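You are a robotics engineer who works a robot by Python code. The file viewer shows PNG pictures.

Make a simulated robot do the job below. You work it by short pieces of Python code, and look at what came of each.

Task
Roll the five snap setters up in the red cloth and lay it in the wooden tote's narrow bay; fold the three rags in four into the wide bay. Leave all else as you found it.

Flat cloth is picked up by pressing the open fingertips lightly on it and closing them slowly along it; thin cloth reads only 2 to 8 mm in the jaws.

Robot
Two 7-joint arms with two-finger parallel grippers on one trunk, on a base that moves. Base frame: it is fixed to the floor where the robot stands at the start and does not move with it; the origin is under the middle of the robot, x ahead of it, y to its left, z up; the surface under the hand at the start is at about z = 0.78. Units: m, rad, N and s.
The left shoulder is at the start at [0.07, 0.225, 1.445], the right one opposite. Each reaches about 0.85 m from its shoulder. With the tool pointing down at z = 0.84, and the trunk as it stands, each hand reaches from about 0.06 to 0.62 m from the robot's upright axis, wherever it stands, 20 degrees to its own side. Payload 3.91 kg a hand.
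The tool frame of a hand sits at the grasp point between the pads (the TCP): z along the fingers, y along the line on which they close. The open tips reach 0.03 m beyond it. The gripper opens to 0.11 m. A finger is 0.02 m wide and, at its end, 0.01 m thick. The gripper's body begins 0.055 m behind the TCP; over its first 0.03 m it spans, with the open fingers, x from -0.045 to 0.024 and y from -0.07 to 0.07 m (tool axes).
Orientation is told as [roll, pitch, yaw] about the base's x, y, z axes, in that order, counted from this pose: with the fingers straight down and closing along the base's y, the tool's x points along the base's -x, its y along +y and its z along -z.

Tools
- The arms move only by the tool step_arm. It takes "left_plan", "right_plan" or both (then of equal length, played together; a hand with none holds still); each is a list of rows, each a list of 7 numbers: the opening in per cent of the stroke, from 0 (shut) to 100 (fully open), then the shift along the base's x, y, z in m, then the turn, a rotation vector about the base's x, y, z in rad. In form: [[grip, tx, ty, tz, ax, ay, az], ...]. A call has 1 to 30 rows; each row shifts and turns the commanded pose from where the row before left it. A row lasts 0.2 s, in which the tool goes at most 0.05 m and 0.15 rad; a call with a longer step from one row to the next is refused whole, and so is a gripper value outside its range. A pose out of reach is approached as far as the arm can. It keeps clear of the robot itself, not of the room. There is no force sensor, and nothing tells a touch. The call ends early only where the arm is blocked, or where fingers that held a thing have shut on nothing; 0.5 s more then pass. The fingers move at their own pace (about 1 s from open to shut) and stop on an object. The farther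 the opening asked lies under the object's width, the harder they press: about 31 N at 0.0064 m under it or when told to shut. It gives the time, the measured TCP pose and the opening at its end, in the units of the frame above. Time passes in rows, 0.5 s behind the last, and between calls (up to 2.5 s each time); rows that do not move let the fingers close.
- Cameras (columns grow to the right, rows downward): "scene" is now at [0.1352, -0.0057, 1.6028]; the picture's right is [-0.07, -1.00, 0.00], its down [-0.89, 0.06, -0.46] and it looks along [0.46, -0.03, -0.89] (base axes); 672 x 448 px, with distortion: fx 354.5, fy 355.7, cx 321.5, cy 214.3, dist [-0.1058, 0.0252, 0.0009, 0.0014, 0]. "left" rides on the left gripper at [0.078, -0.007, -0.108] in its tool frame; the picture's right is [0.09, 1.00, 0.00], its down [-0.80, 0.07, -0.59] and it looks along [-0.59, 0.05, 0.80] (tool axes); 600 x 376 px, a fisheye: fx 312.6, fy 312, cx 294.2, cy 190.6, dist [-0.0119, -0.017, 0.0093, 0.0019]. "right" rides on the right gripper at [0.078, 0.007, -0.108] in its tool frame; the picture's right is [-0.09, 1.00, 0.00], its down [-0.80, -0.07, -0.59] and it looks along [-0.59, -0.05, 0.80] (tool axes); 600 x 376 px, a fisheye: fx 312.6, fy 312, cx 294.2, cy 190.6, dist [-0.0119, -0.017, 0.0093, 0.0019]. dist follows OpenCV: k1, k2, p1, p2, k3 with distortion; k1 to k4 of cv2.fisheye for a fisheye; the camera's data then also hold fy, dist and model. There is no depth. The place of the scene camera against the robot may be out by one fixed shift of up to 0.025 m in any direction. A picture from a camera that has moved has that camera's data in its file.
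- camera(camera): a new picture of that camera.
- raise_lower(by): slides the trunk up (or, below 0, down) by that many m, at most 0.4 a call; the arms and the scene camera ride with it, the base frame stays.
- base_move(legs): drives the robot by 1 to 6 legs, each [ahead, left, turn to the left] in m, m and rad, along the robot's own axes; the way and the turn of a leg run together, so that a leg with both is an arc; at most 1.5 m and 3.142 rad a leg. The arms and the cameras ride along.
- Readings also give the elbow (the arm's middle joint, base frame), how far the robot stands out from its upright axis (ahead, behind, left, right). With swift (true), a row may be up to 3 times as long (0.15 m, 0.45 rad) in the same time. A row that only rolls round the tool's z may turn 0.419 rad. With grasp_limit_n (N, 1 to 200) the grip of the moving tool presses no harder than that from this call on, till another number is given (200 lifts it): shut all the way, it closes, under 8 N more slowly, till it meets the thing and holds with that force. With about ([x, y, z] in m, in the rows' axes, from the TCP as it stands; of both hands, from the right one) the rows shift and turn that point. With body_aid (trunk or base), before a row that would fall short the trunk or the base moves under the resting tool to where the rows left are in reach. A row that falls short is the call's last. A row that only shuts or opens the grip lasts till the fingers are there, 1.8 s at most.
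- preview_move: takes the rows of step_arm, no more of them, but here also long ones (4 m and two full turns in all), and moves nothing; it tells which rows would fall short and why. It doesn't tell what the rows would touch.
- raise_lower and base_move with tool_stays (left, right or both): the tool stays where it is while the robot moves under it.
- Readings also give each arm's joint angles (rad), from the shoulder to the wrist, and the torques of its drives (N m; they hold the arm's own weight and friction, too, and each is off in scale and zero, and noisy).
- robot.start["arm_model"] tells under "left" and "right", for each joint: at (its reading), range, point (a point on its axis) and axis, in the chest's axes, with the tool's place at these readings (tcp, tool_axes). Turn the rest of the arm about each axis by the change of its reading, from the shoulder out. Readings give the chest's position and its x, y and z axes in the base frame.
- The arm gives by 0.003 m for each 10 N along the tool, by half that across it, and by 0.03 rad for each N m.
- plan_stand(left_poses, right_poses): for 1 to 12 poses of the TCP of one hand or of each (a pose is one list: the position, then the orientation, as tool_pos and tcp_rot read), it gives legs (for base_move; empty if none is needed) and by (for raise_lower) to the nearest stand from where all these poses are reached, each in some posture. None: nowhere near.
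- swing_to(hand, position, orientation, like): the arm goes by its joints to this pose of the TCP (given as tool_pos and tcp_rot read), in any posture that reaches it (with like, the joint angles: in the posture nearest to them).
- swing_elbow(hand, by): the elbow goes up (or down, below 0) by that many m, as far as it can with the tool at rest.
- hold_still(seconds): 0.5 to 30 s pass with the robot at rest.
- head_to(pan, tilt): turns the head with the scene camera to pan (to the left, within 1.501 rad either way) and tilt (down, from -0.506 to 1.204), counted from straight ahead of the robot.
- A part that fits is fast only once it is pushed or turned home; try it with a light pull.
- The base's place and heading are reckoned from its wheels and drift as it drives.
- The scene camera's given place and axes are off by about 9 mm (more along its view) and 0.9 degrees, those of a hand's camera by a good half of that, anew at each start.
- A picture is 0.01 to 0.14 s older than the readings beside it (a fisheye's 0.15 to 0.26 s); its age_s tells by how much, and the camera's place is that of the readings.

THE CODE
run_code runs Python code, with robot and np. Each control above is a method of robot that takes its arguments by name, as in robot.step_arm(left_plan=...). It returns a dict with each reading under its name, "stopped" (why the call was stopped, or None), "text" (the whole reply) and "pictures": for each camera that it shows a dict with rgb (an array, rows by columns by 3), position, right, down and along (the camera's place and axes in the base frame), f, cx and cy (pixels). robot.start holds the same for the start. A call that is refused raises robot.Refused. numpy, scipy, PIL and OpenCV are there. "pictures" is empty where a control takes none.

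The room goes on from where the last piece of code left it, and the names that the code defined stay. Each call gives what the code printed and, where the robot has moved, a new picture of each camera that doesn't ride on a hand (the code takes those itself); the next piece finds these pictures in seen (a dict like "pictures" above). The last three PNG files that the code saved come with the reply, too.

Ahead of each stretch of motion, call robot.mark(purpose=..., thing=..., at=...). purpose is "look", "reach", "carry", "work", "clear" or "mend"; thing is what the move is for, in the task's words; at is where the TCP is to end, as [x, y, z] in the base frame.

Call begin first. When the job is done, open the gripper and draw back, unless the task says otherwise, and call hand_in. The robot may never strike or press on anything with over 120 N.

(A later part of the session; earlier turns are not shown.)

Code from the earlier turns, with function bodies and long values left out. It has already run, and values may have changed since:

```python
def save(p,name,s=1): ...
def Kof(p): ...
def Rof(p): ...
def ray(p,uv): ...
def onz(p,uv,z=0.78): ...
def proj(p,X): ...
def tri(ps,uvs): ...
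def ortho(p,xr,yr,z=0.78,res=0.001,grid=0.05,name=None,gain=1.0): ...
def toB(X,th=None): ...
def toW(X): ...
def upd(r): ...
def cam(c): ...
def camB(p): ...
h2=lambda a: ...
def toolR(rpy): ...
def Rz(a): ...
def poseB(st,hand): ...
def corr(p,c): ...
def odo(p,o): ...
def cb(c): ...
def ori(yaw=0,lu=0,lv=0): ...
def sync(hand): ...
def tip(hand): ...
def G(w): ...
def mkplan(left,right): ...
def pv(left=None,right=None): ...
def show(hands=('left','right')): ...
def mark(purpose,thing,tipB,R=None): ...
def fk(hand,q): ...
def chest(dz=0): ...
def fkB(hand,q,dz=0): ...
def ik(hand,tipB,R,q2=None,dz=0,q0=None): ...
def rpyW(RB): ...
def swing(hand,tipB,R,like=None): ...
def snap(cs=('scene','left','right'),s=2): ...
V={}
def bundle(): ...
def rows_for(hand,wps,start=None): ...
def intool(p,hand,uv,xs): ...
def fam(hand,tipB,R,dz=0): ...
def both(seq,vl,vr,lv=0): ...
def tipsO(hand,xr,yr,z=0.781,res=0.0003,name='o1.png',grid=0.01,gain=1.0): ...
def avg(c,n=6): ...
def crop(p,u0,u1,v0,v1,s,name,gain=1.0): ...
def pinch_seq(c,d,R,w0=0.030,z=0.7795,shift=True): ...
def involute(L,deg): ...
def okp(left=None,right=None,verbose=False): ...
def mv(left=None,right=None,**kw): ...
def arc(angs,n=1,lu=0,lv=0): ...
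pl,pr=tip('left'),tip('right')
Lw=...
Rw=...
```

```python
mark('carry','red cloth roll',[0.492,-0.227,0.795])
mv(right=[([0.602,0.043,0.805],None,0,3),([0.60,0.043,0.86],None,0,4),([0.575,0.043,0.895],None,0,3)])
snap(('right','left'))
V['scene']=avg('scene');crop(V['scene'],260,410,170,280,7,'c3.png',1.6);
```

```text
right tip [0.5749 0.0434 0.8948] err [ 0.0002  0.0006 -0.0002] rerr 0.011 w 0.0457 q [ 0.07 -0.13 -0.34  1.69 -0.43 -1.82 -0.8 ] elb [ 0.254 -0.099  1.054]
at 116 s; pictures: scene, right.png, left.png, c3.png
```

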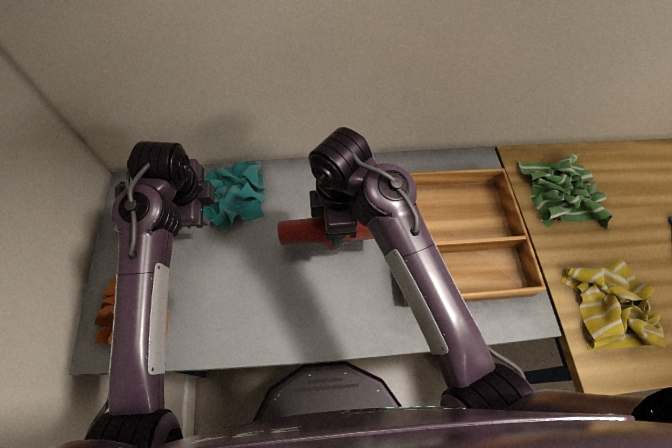

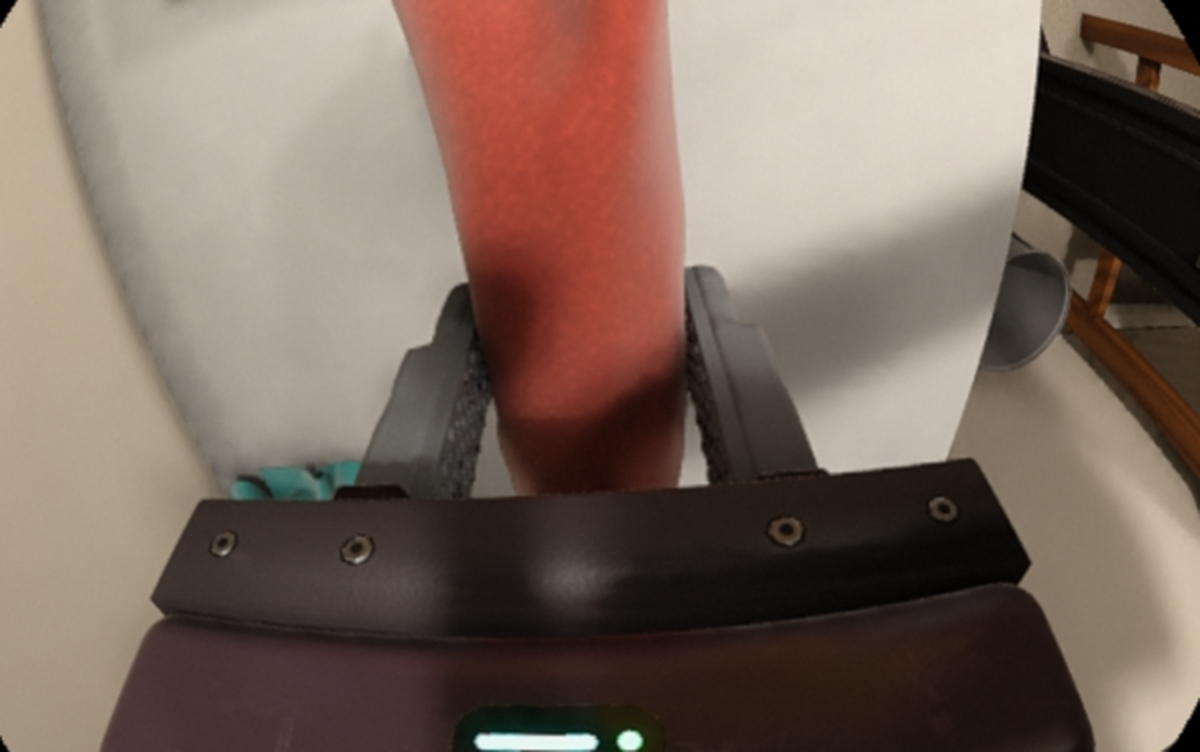

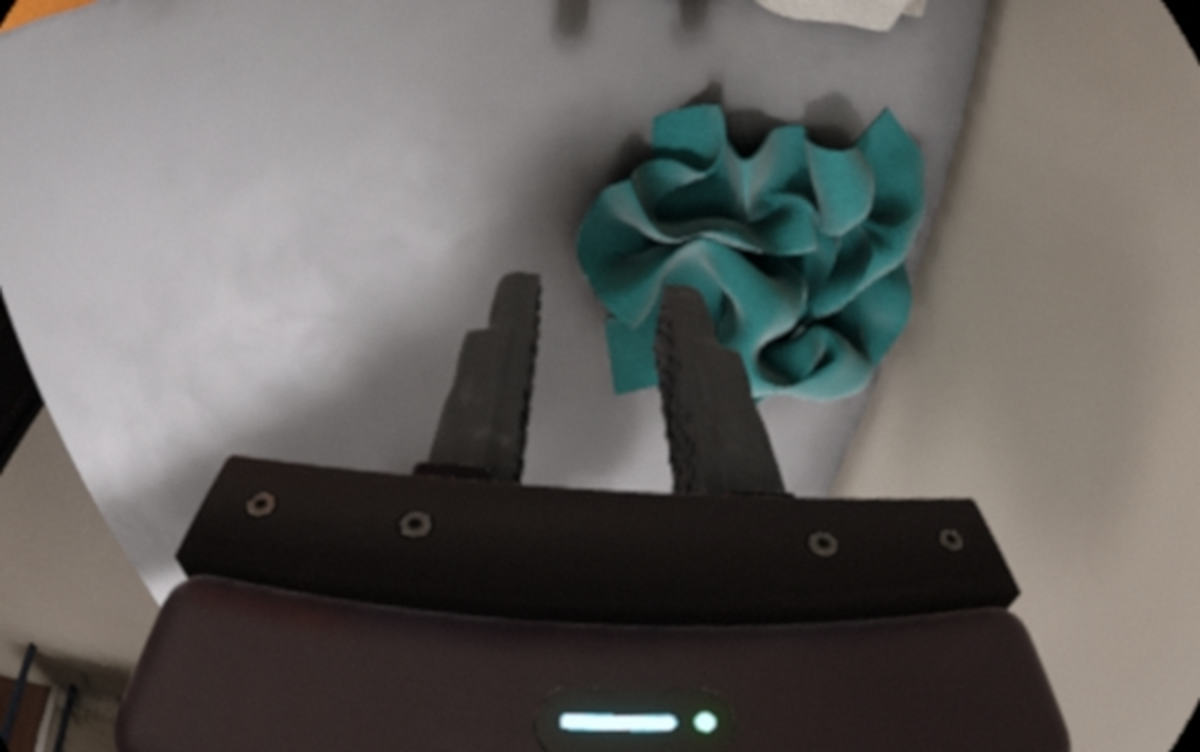

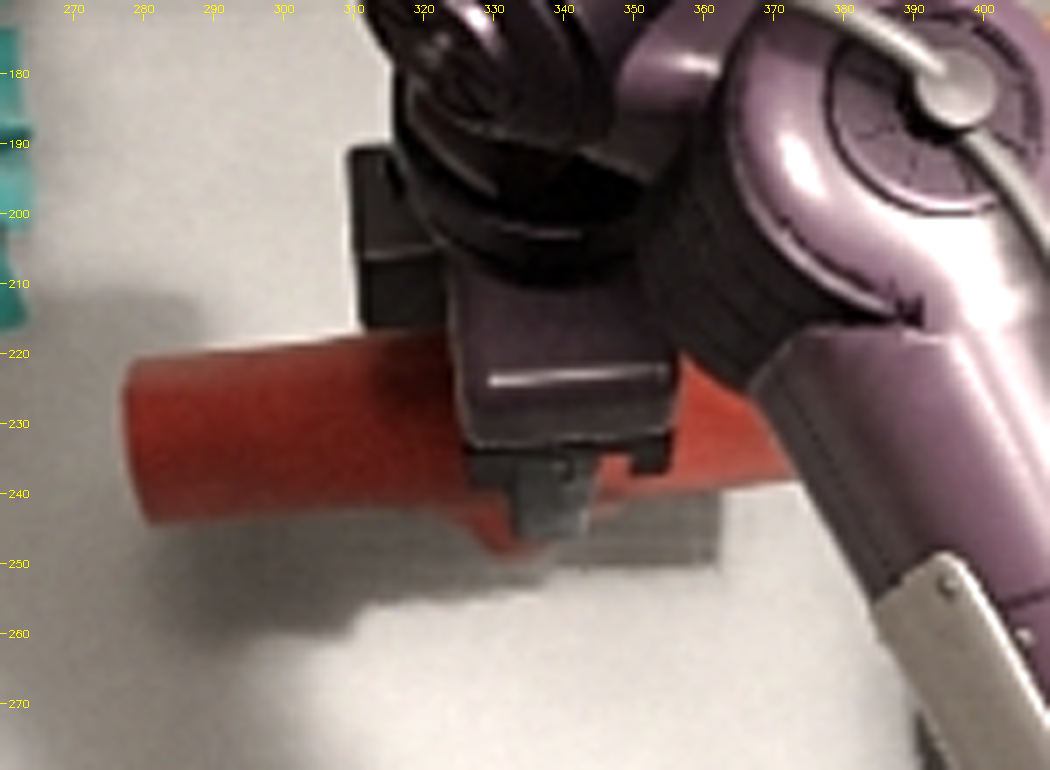

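```python
for R_ in(ori(90),ori(90,-5,0),ori(90,0,3)):
    Rp=[([0.50,0.04,0.90],None,0,3),([0.42,-0.01,0.90],R_,0,4),([0.405,-0.12,0.895],None,0,4),([0.405,-0.227,0.885],None,0,4),([0.45,-0.227,0.865],ori(90),0,3),([0.495,-0.227,0.845],None,0,3),([0.495,-0.227,0.793],None,0,3)]
    okp(right=Rp,verbose=True)
```

```text
PREVIEW 24 every row is in reach
PREVIEW 24 every row is in reach
PREVIEW 24 every row is in reach
at 119 s; pictures: scene
```

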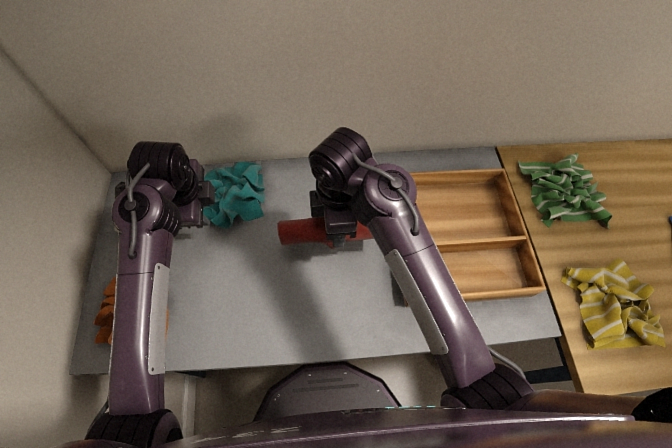

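```python
Rp=[([0.50,0.042,0.90],None,0,3),([0.415,0.0,0.90],None,0,4),([0.402,-0.12,0.895],None,0,5),([0.402,-0.225,0.885],None,0,5)]
mv(right=Rp)
snap(('right',))
V['scene']=avg('scene');save(V['scene'],'scene.png',2)
ortho(V['right'],(0.36,0.76),(-0.42,-0.05),z=0.832,res=0.0005,grid=0.02,name='o1.png');
```

```text
right tip [ 0.4019 -0.2263  0.8842] err [ 0.0001 -0.0011 -0.0008] rerr 0.011 w 0.0454 q [-0.6  -0.14  0.25  2.27  0.23 -1.67 -2.09] elb [ 0.063 -0.108  1.092]
at 128 s; pictures: scene, right.png, scene.png, o1.png
```

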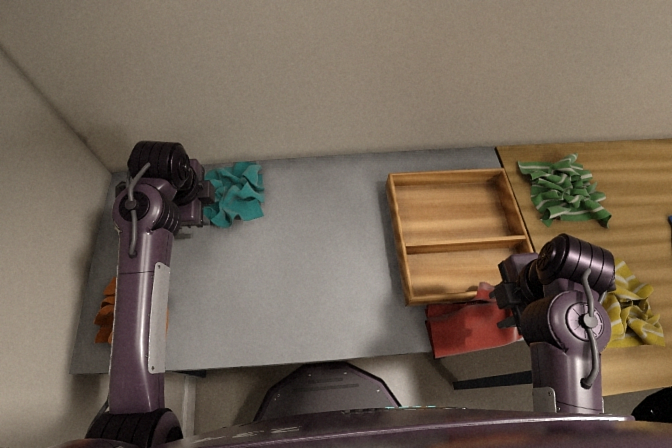

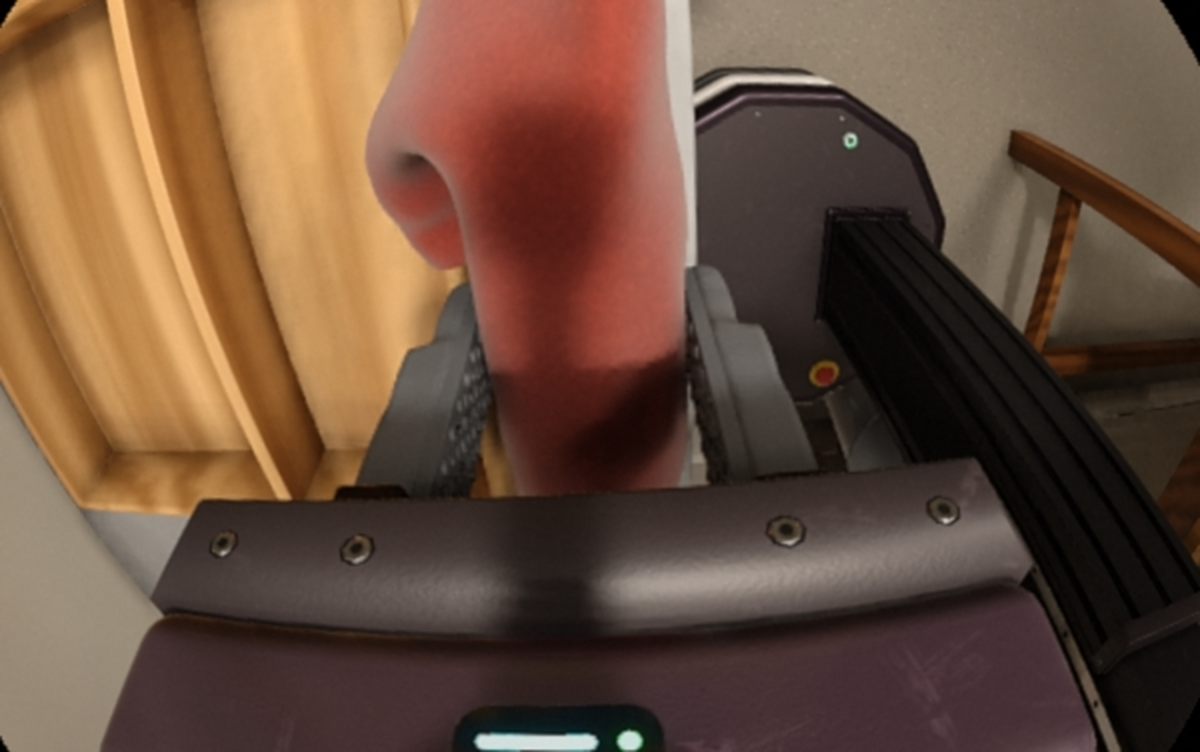

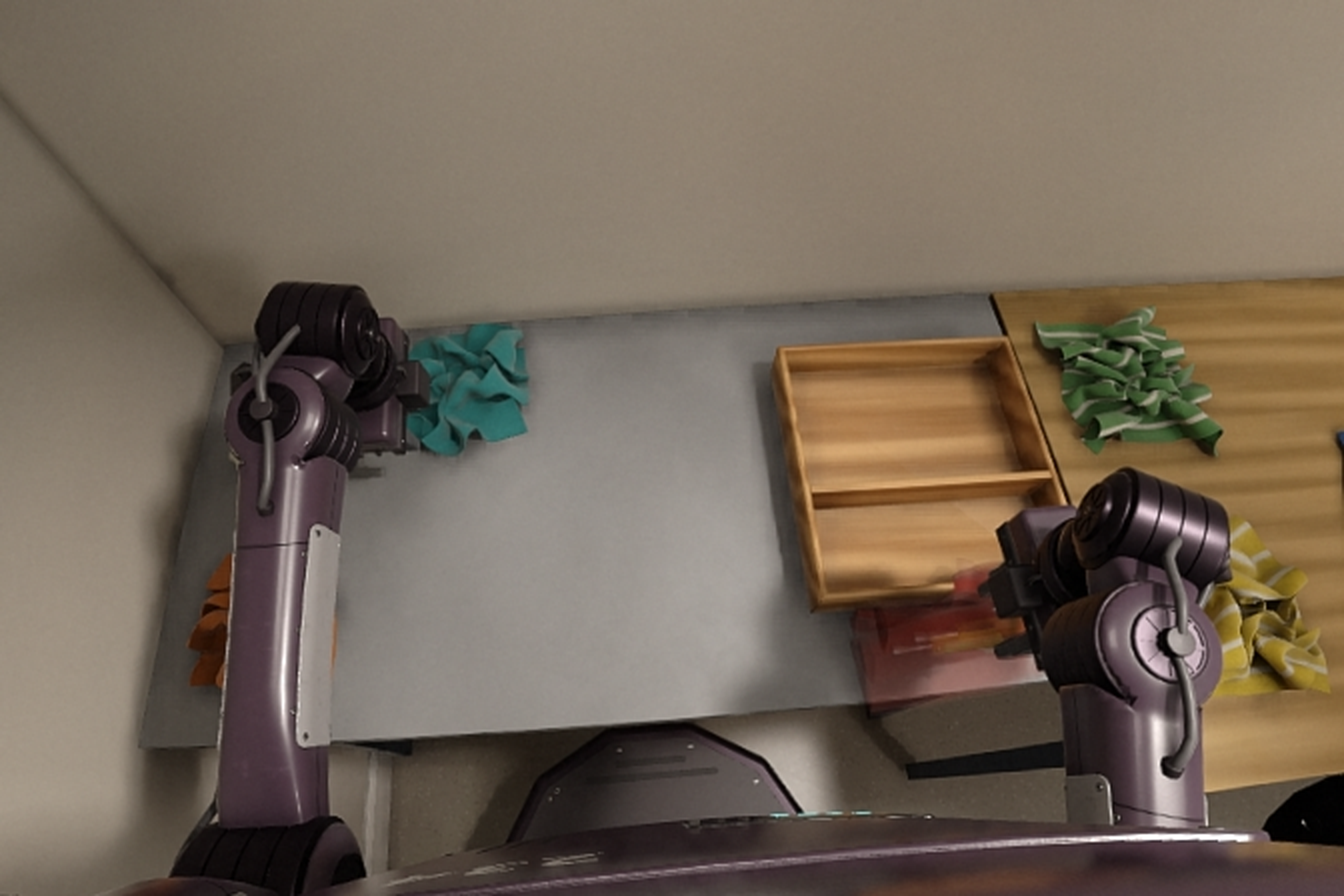

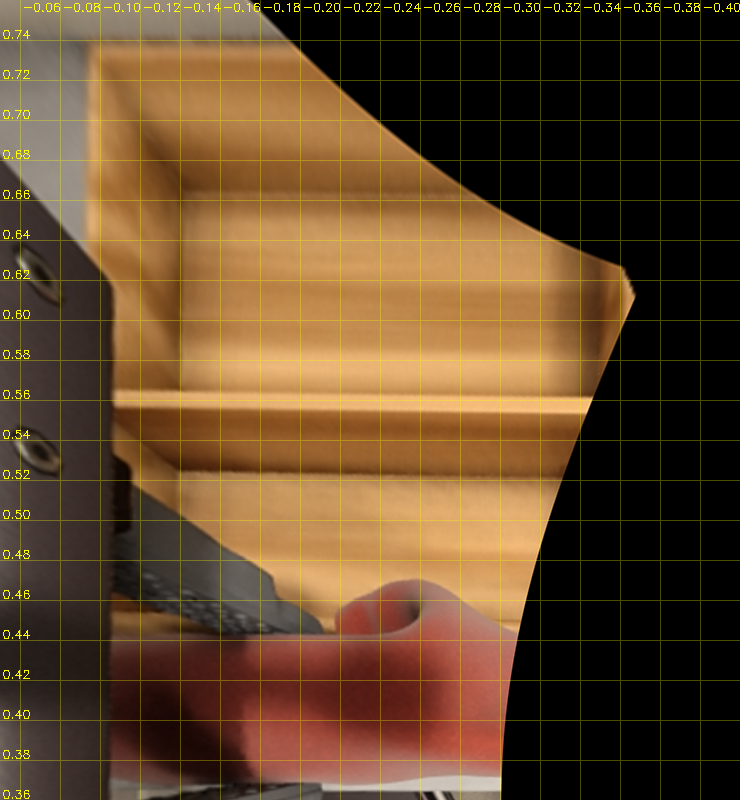

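```python
r=robot.camera(camera='scene');upd(r);print(r.get('clock'),r.get('right_grip_width'))
snap(('right','scene'))
crop(V['scene'],400,560,260,380,7,'c3.png',1.6);
```

```text
None None
at 129 s; pictures: right.png, scene.png, c3.png
```

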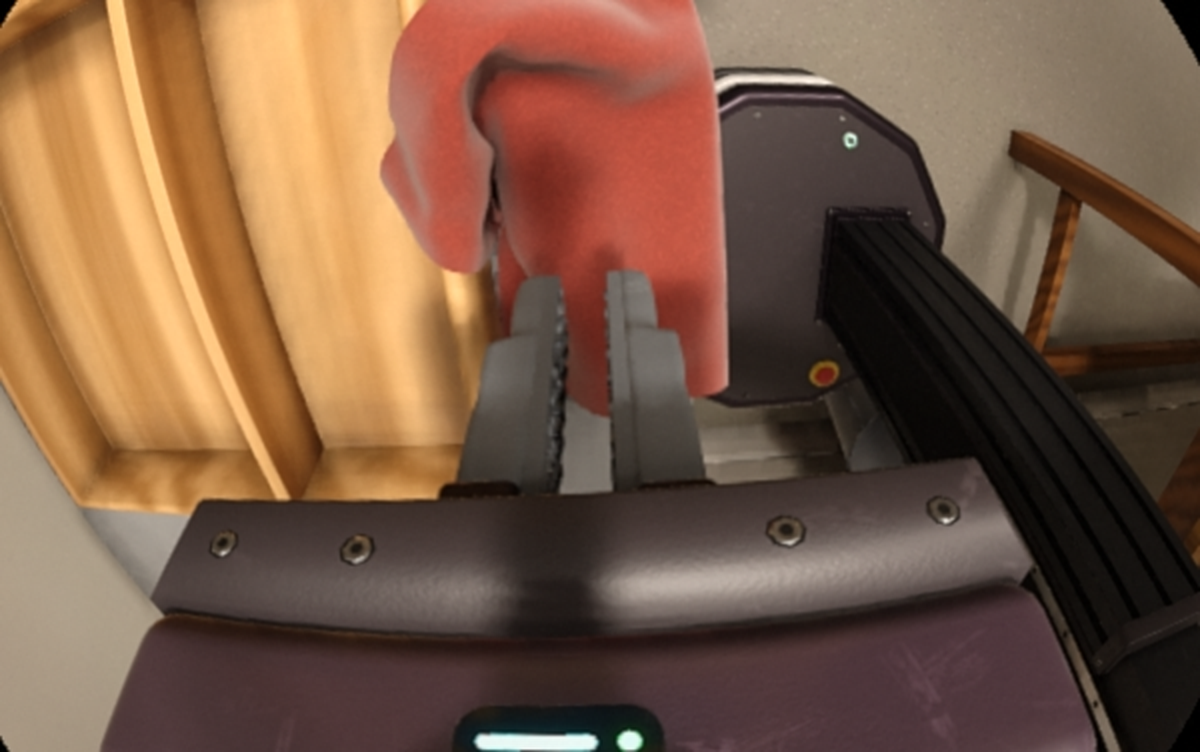

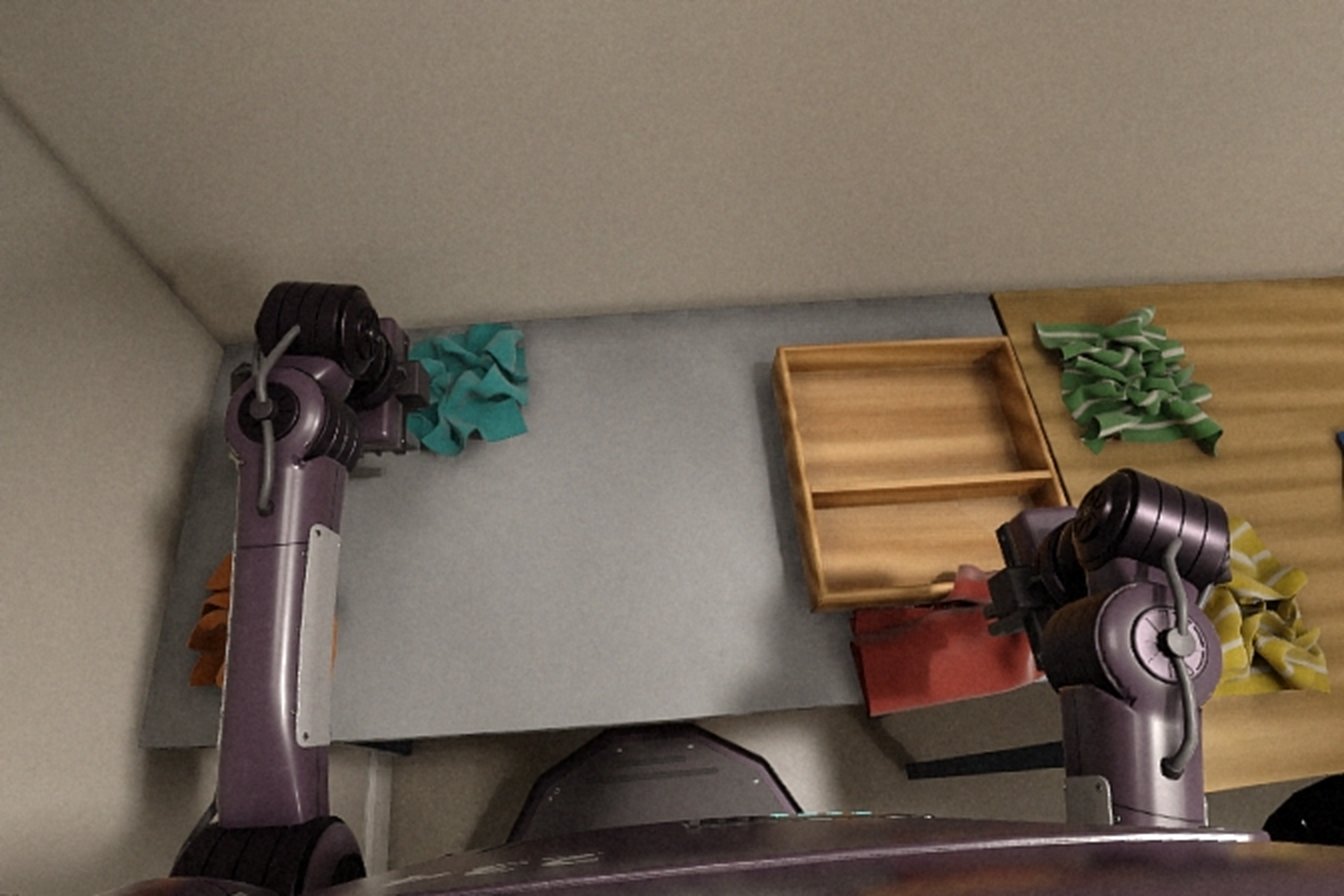

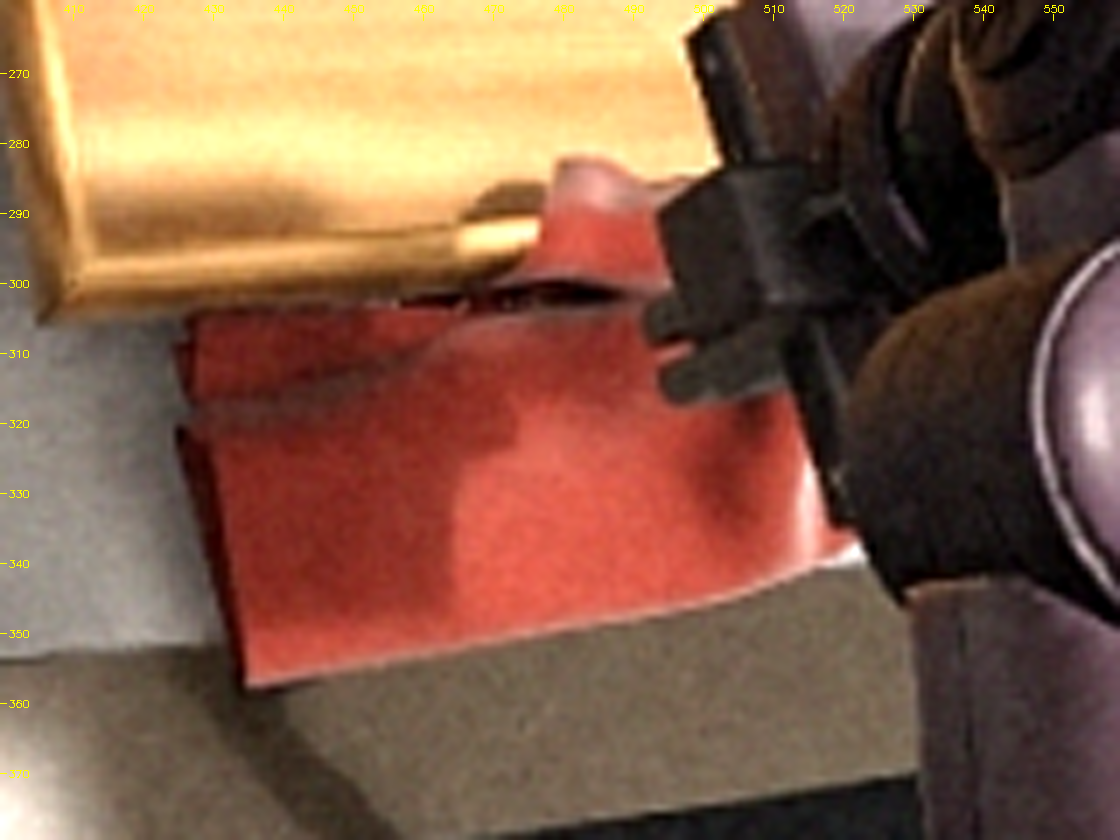

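```python
V['right']=avg('right');V['scene']=avg('scene')
a=ortho(V['right'],(0.32,0.50),(-0.38,-0.08),z=0.79,res=0.0003,grid=0.02,name='o1.png')
b=ortho(V['scene'],(0.32,0.50),(-0.38,-0.08),z=0.79,res=0.0003,grid=0.02,name='o2.png',gain=1.5)
crop(V['right'],180,380,0,220,5,'c1.png',1.0);
```

```text
at 129 s; pictures: o1.png, o2.png, c1.png
```

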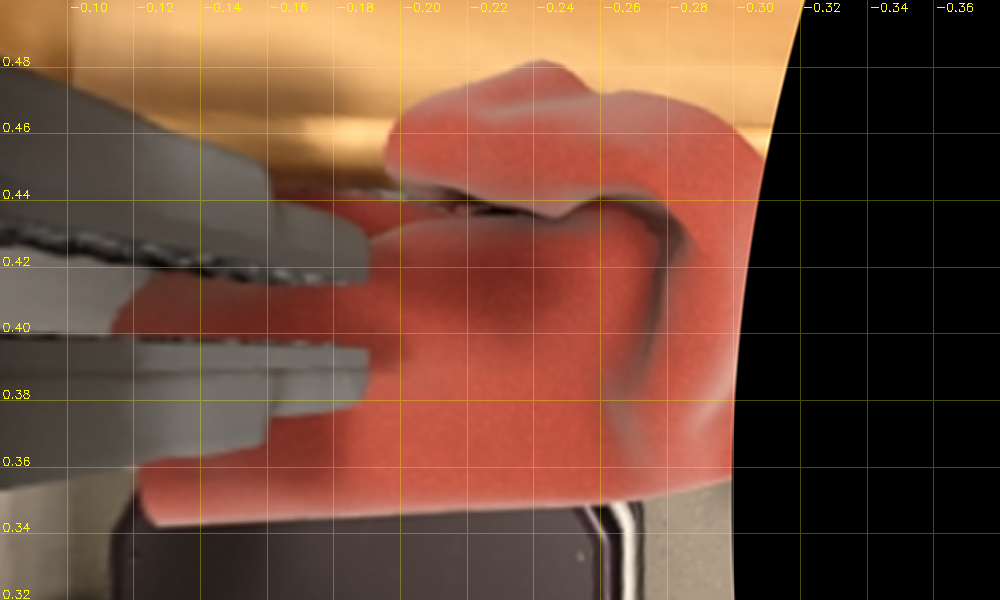

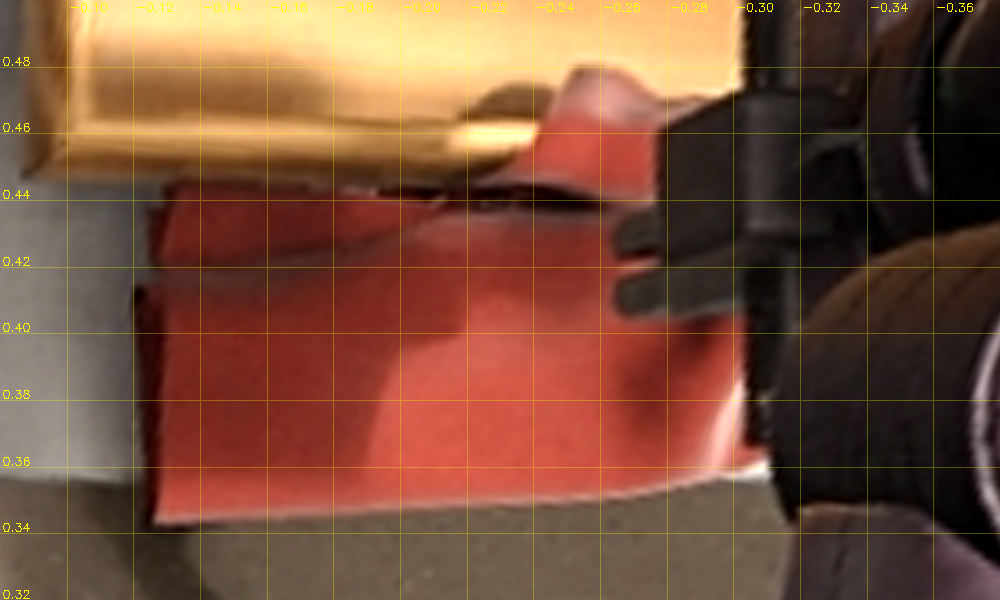

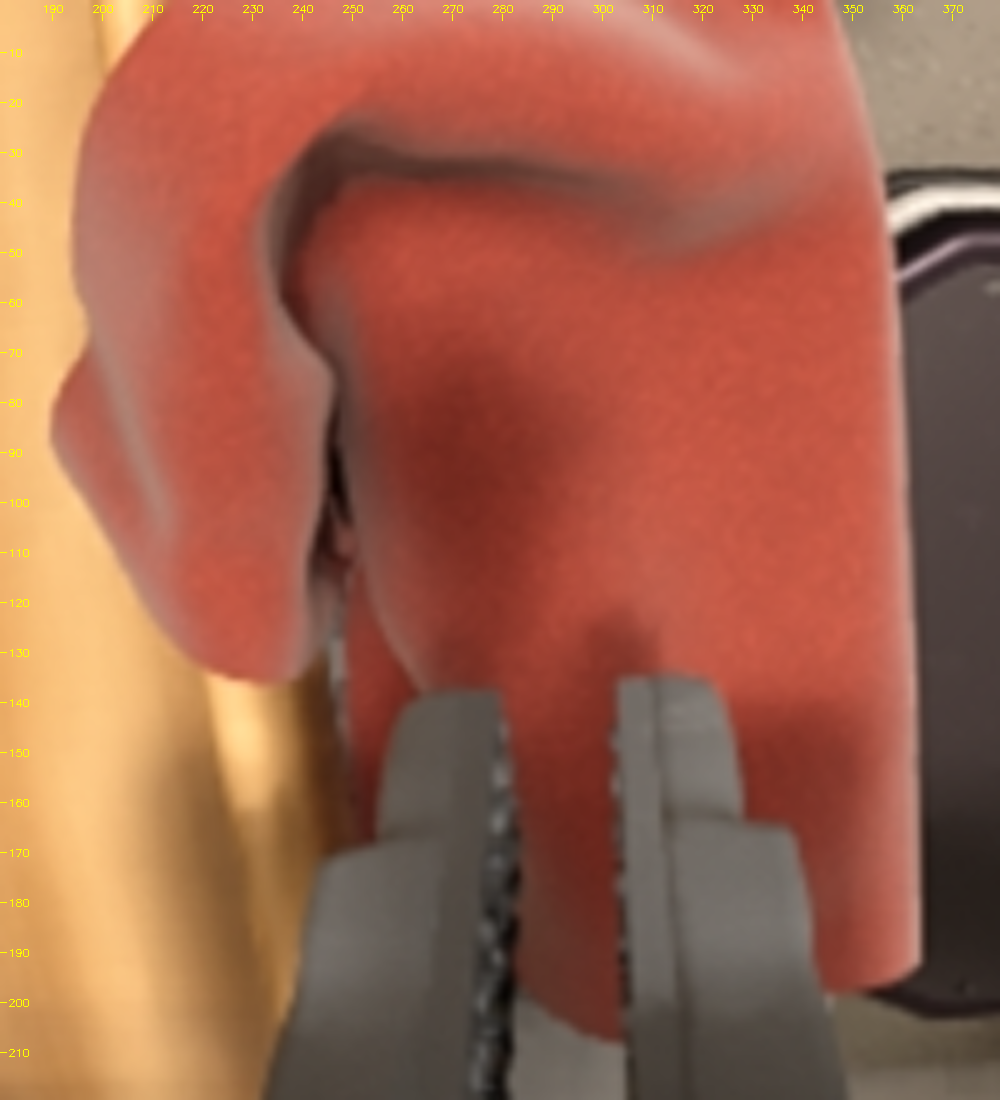

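```python
sync('right');sync('left')
Rp=[([0.41,-0.31,0.90],ori(90,0,5),G(0.05),4)]
for lu,lv in[(0,0),(0,8),(0,-6),(4,10)]:
    Lp=[([0.55,0.15,0.87],ori(-90,-5,0),G(0.055),5),([0.42,-0.06,0.85],ori(-90,lu,lv),None,7),([0.396,-0.13,0.82],None,None,2),([0.396,-0.132,0.78],None,None,2),([0.40,-0.05,0.785],None,None,3),([0.43,0.14,0.785],ori(-90),None,6)]
    print(lu,lv);okp(Lp,Rp,verbose=True)
```

```text
0 0
PREVIEW 25 left hand would fall short: row 13, 14, 15, 16 (row 13: the arm would meet the robot's body; short by 0.041 m and 0.0 rad; another posture of the arm reaches the last pose; with body_aid the robot looks for a place from which the 
0 8
PREVIEW 25 left hand would fall short: row 13, 14 (row 13: the arm would meet the robot's body; short by 0.021 m and 0.0 rad; another posture of the arm reaches the last pose; with body_aid the robot looks for a place from which the rows are
0 -6
PREVIEW 25 left hand would fall short: row 12, 13, 14, 15, 16 (row 12: the arm would meet the robot's body; short by 0.014 m and 0.0 rad; another posture of the arm reaches the last pose; with body_aid the robot looks for a place from which 
4 10
PREVIEW 25 left hand would fall short: row 12, 13, 14 (row 12: the arm would meet the robot's body; short by 0.006 m and 0.0 rad; another posture of the arm reaches the last pose; with body_aid the robot looks for a place from which the rows
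at 129 s; pictures: scene
```

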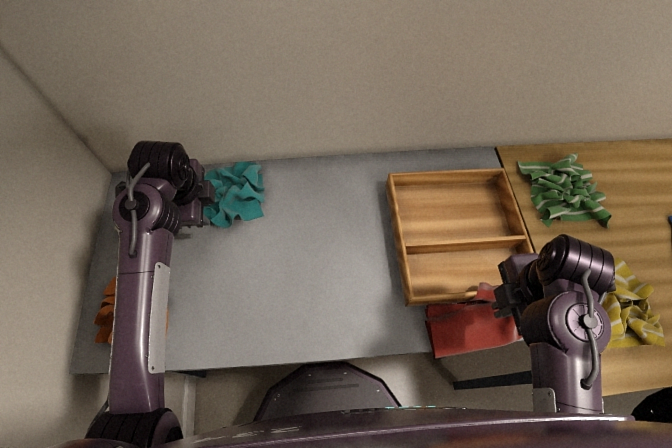

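```python
fam('left',[0.396,-0.132,0.78],ori(-90))
fam('left',[0.396,-0.132,0.78],ori(-90,0,10))
for lu,lv in[(0,0),(0,6)]:
    Rp=[([0.398,-0.16,0.86],ori(90,lu,lv),G(0.055),3),([0.396,-0.132,0.82],None,None,2),([0.396,-0.132,0.78],None,None,2),([0.40,-0.05,0.785],None,None,3),([0.42,0.08,0.785],ori(90),None,4),([0.47,0.2,0.785],ori(90),None,4)]
    okp(right=Rp,verbose=True)
print(robot.start['text'][-300:])
```

```text
[ 0.18 -0.31 -1.14  1.06 -0.27 -1.41 -0.14] err 0.0000 [0.273 0.196 1.075]
   [ 0.18 -0.31 -1.14  1.06 -0.27 -1.41 -0.14] err 0.0000 [0.273 0.196 1.075]
   [ 0.18 -0.31 -1.14  1.06 -0.27 -1.41 -0.14] err 0.0001 [0.273 0.196 1.075]
   [ 0.18 -0.31 -1.15  1.06 -0.27 -1.41 -0.14] err 0.0001 [0.273 0.197 1.075]
   [ 0.23 -0.19 -1.15  1.17 -0.61 -1.21  0.19] err 0.0000 [0.288 0.231 1.067]
   [ 0.23 -0.19 -1.15  1.17 -0.61 -1.21  0.19] err 0.0000 [0.288 0.231 1.067]
   [ 0.23 -0.19 -1.15  1.17 -0.61 -1.21  0.19] err 0.0000 [0.288 0.231 1.067]
   [ 0.23 -0.19 -1.15  1.17 -0.61 -1.21  0.19] err 0.0001 [0.288 0.232 1.067]
PREVIEW 18 right hand would fall short: row 17 (row 17: the arm would meet the robot's body; short by 0.007 m and 0.0 rad; another posture of the arm reaches the last pose; with body_aid the robot looks for a place from which the rows are in
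PREVIEW 18 every row is in reach
: [0.061, -0.198, 1.146]
trunk travel left (down, up): [-0.94, 0.0]
robot x, y, heading: [0.001, 0.0002, -0.006]
stands out: [0.46, 0.26, 0.28, 0.28]
chest position: [0.0037, 0.0001, 1.4449]
chest axes: [[1.0, 0.0, -0.0025], [0.0, 1.0, -0.0001], [0.0025, 0.0001, 1.0]]
head pan, tilt: [-0.072, 1.089]
at 129 s; pictures: scene
```

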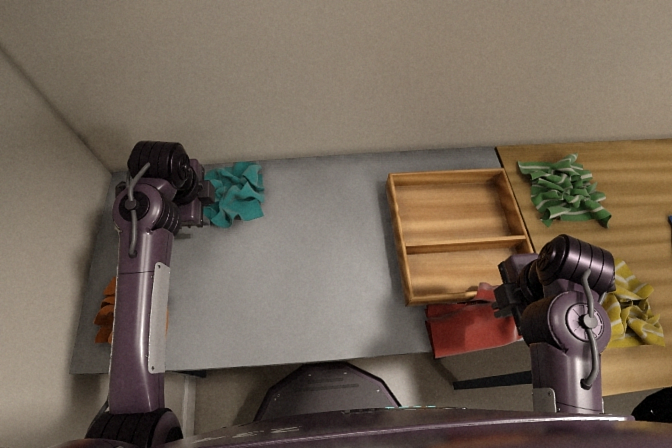

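```python
mark('mend','red cloth with the snap setters',[0.396,-0.132,0.7795])
mv(right=[([0.398,-0.15,0.865],ori(90,0,3),G(0.056),3),([0.396,-0.13,0.835],ori(90,0,0),None,2)])
snap(('right','scene'))
tipsO('right',(0.32,0.50),(-0.3,-0.06),z=0.785,res=0.0003,grid=0.02);
```

```text
right tip [ 0.3964 -0.1289  0.8357] err [0.0003 0.0011 0.0007] rerr 0.007 w 0.0557 q [-0.69  0.07 -0.12  2.18  0.22 -1.48 -1.65] elb [ 0.039 -0.163  1.106]
at 131 s; pictures: scene, right.png, scene.png, o1.png
```

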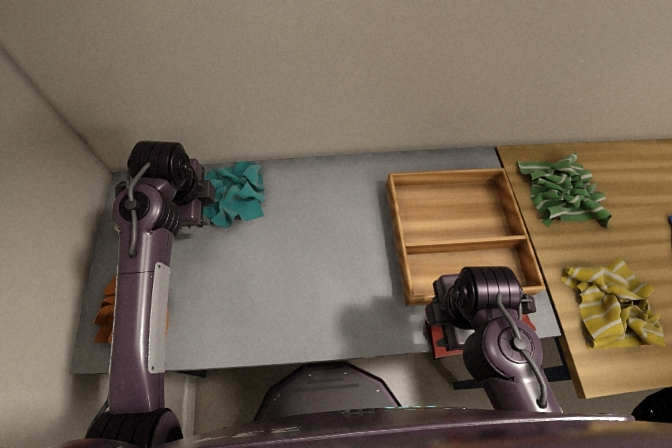

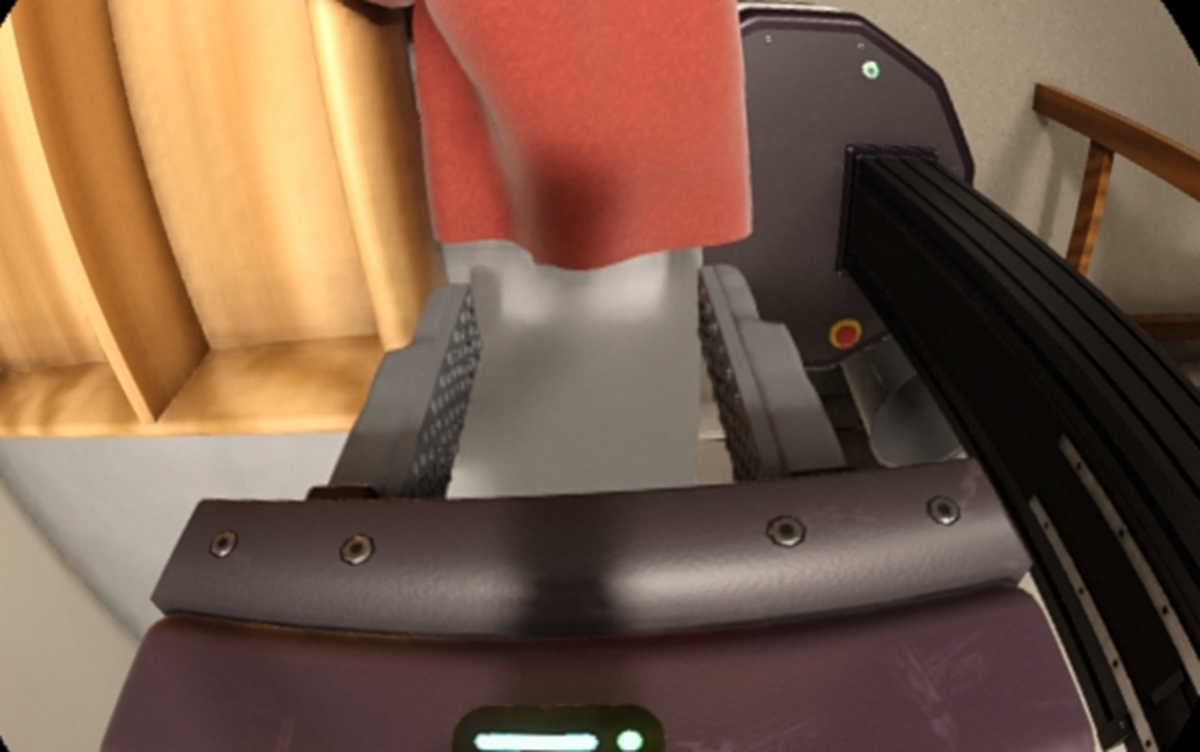

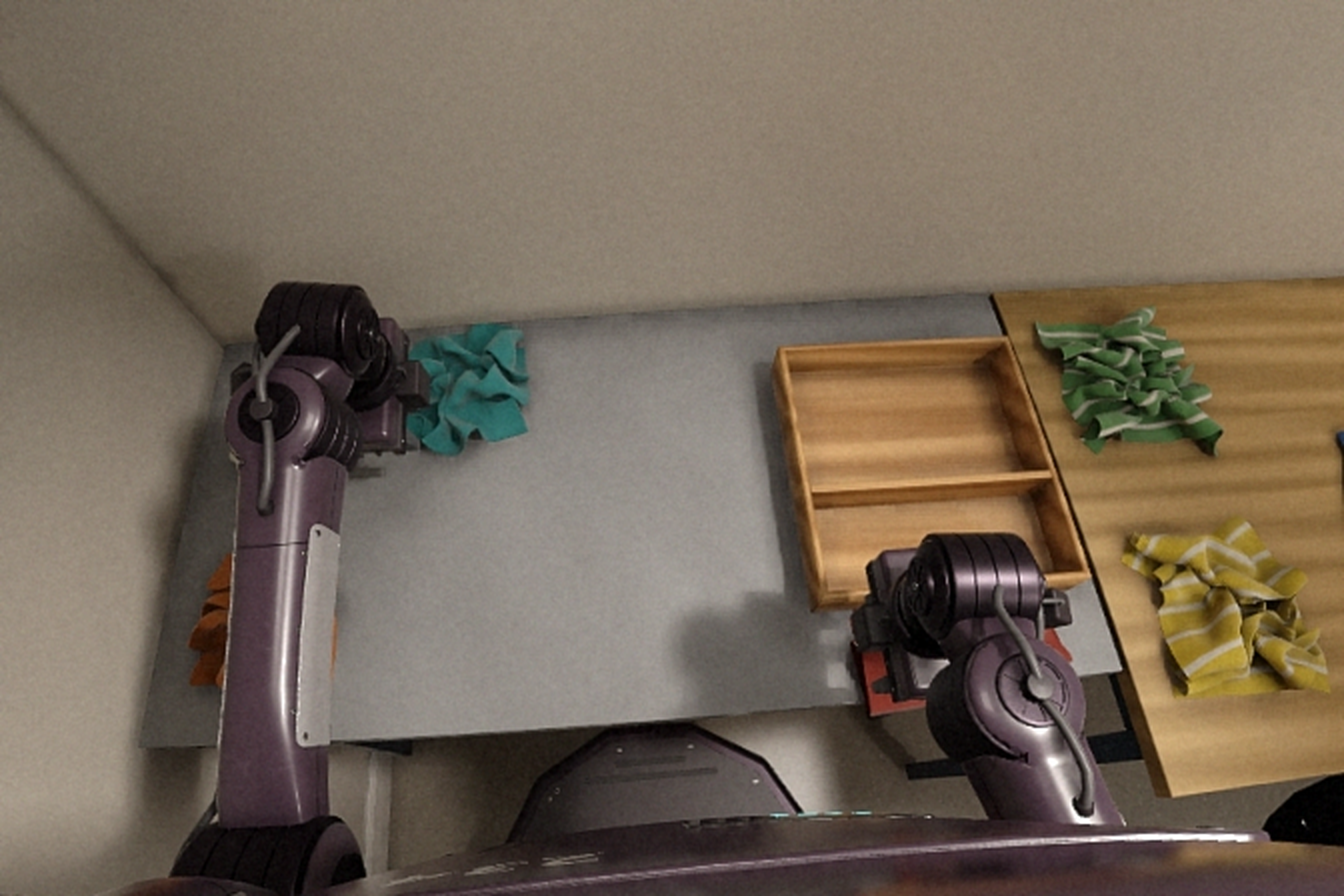

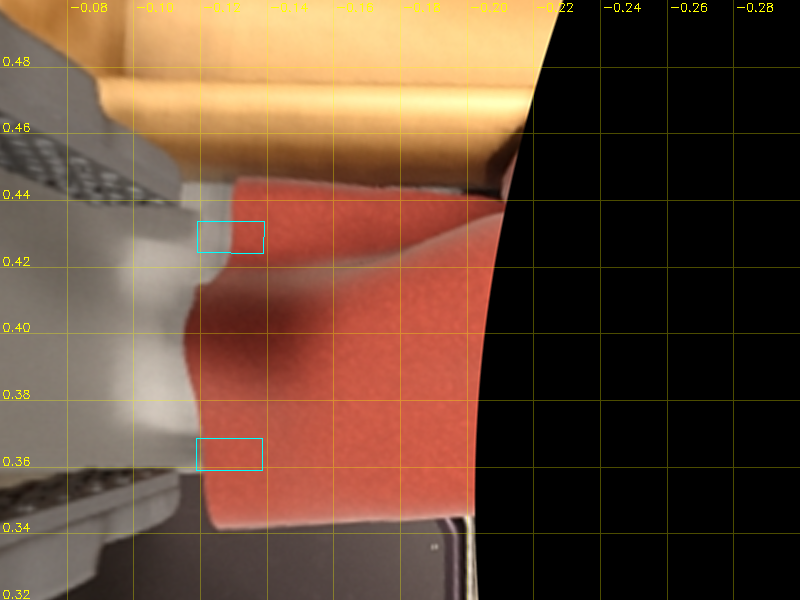

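```python
c=(0.397,-0.137)
mv(right=[([*c,0.795],None,None,2),([*c,0.7805],None,None,3)])
if tip('right')[2]<0.7855:
    mv(right=[([0.398,-0.137,0.7795],None,G(0.046),2),([0.400,-0.137,0.7795],None,G(0.012),7),([0.401,-0.137,0.7795],None,0,2)],grasp_limit_n=200)
snap(('right','scene'))
```

```text
right tip [ 0.3972 -0.1364  0.7821] err [0.     0.0006 0.0016] rerr 0.011 w 0.0556 q [-0.66 -0.01 -0.05  2.01  0.17 -1.34 -1.7 ] elb [ 0.048 -0.14   1.099]
right tip [ 0.4016 -0.1362  0.782 ] err [0.0003 0.0007 0.0025] rerr 0.010 w 0.0076 q [-0.64 -0.01 -0.05  2.    0.16 -1.35 -1.7 ] elb [ 0.051 -0.14   1.097]
at 141 s; pictures: scene, right.png, scene.png
```

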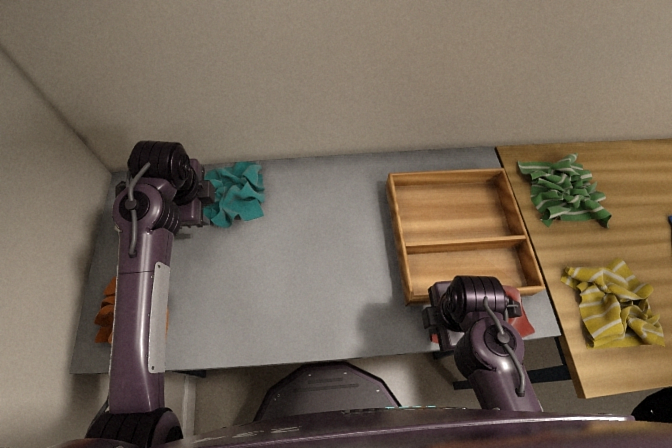

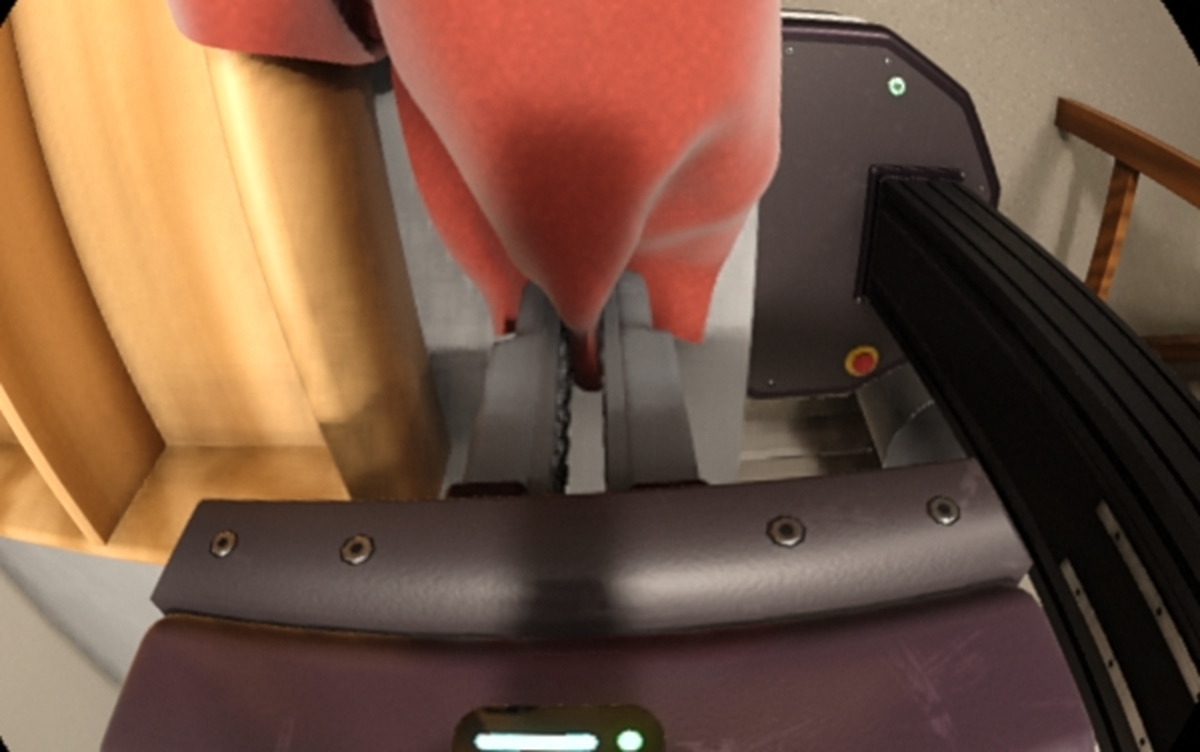

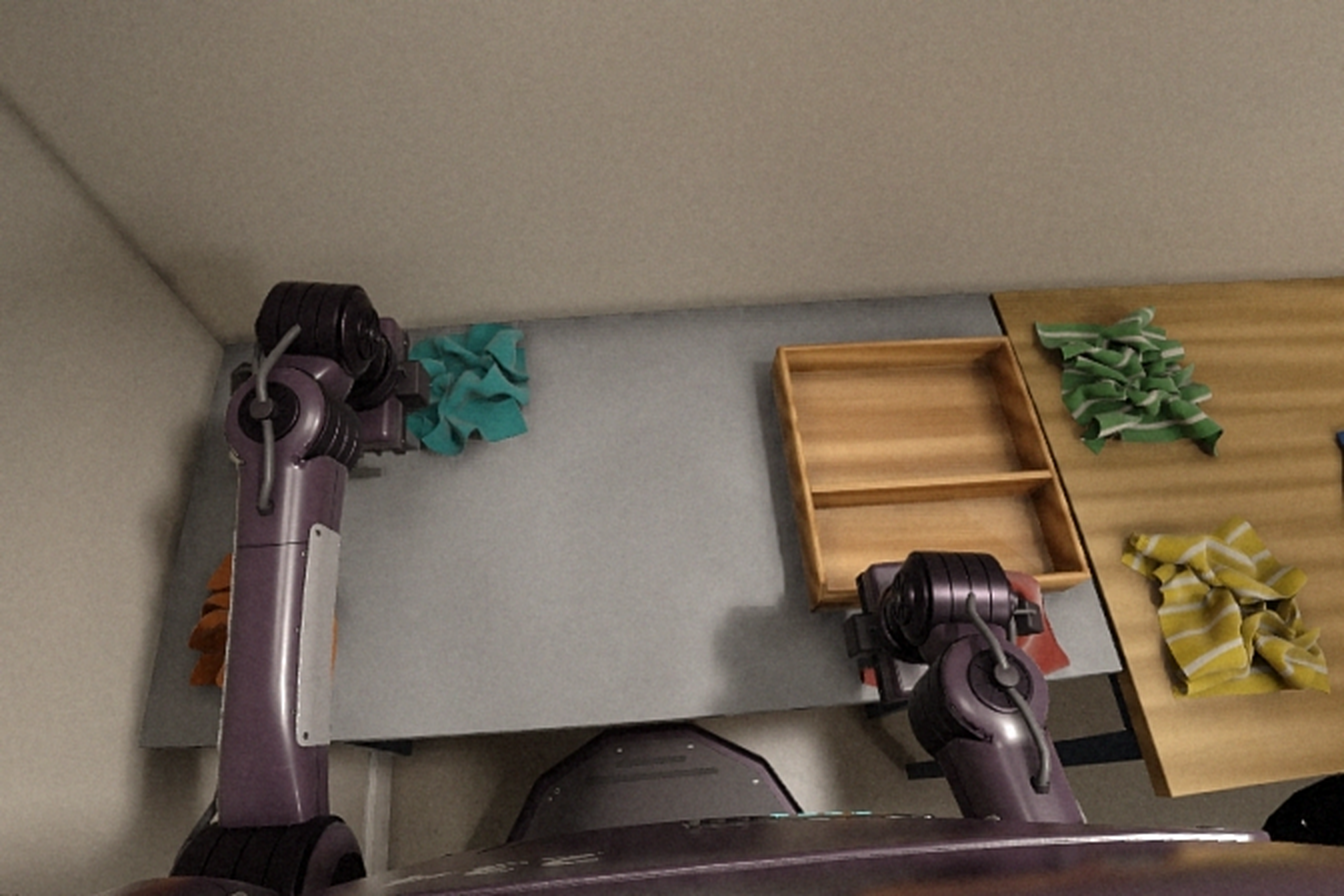

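```python
mv(right=[([0.404,-0.125,0.787],None,0,2),([0.415,-0.045,0.787],None,0,6)])
snap(('right','scene'))
```

```text
right tip [ 0.4142 -0.0447  0.7878] err [-0.0011  0.0002  0.0008] rerr 0.008 w 0.0074 q [-0.48  0.2  -0.47  1.95  0.35 -1.42 -1.41] elb [ 0.095 -0.195  1.078]
at 143 s; pictures: scene, right.png, scene.png
```

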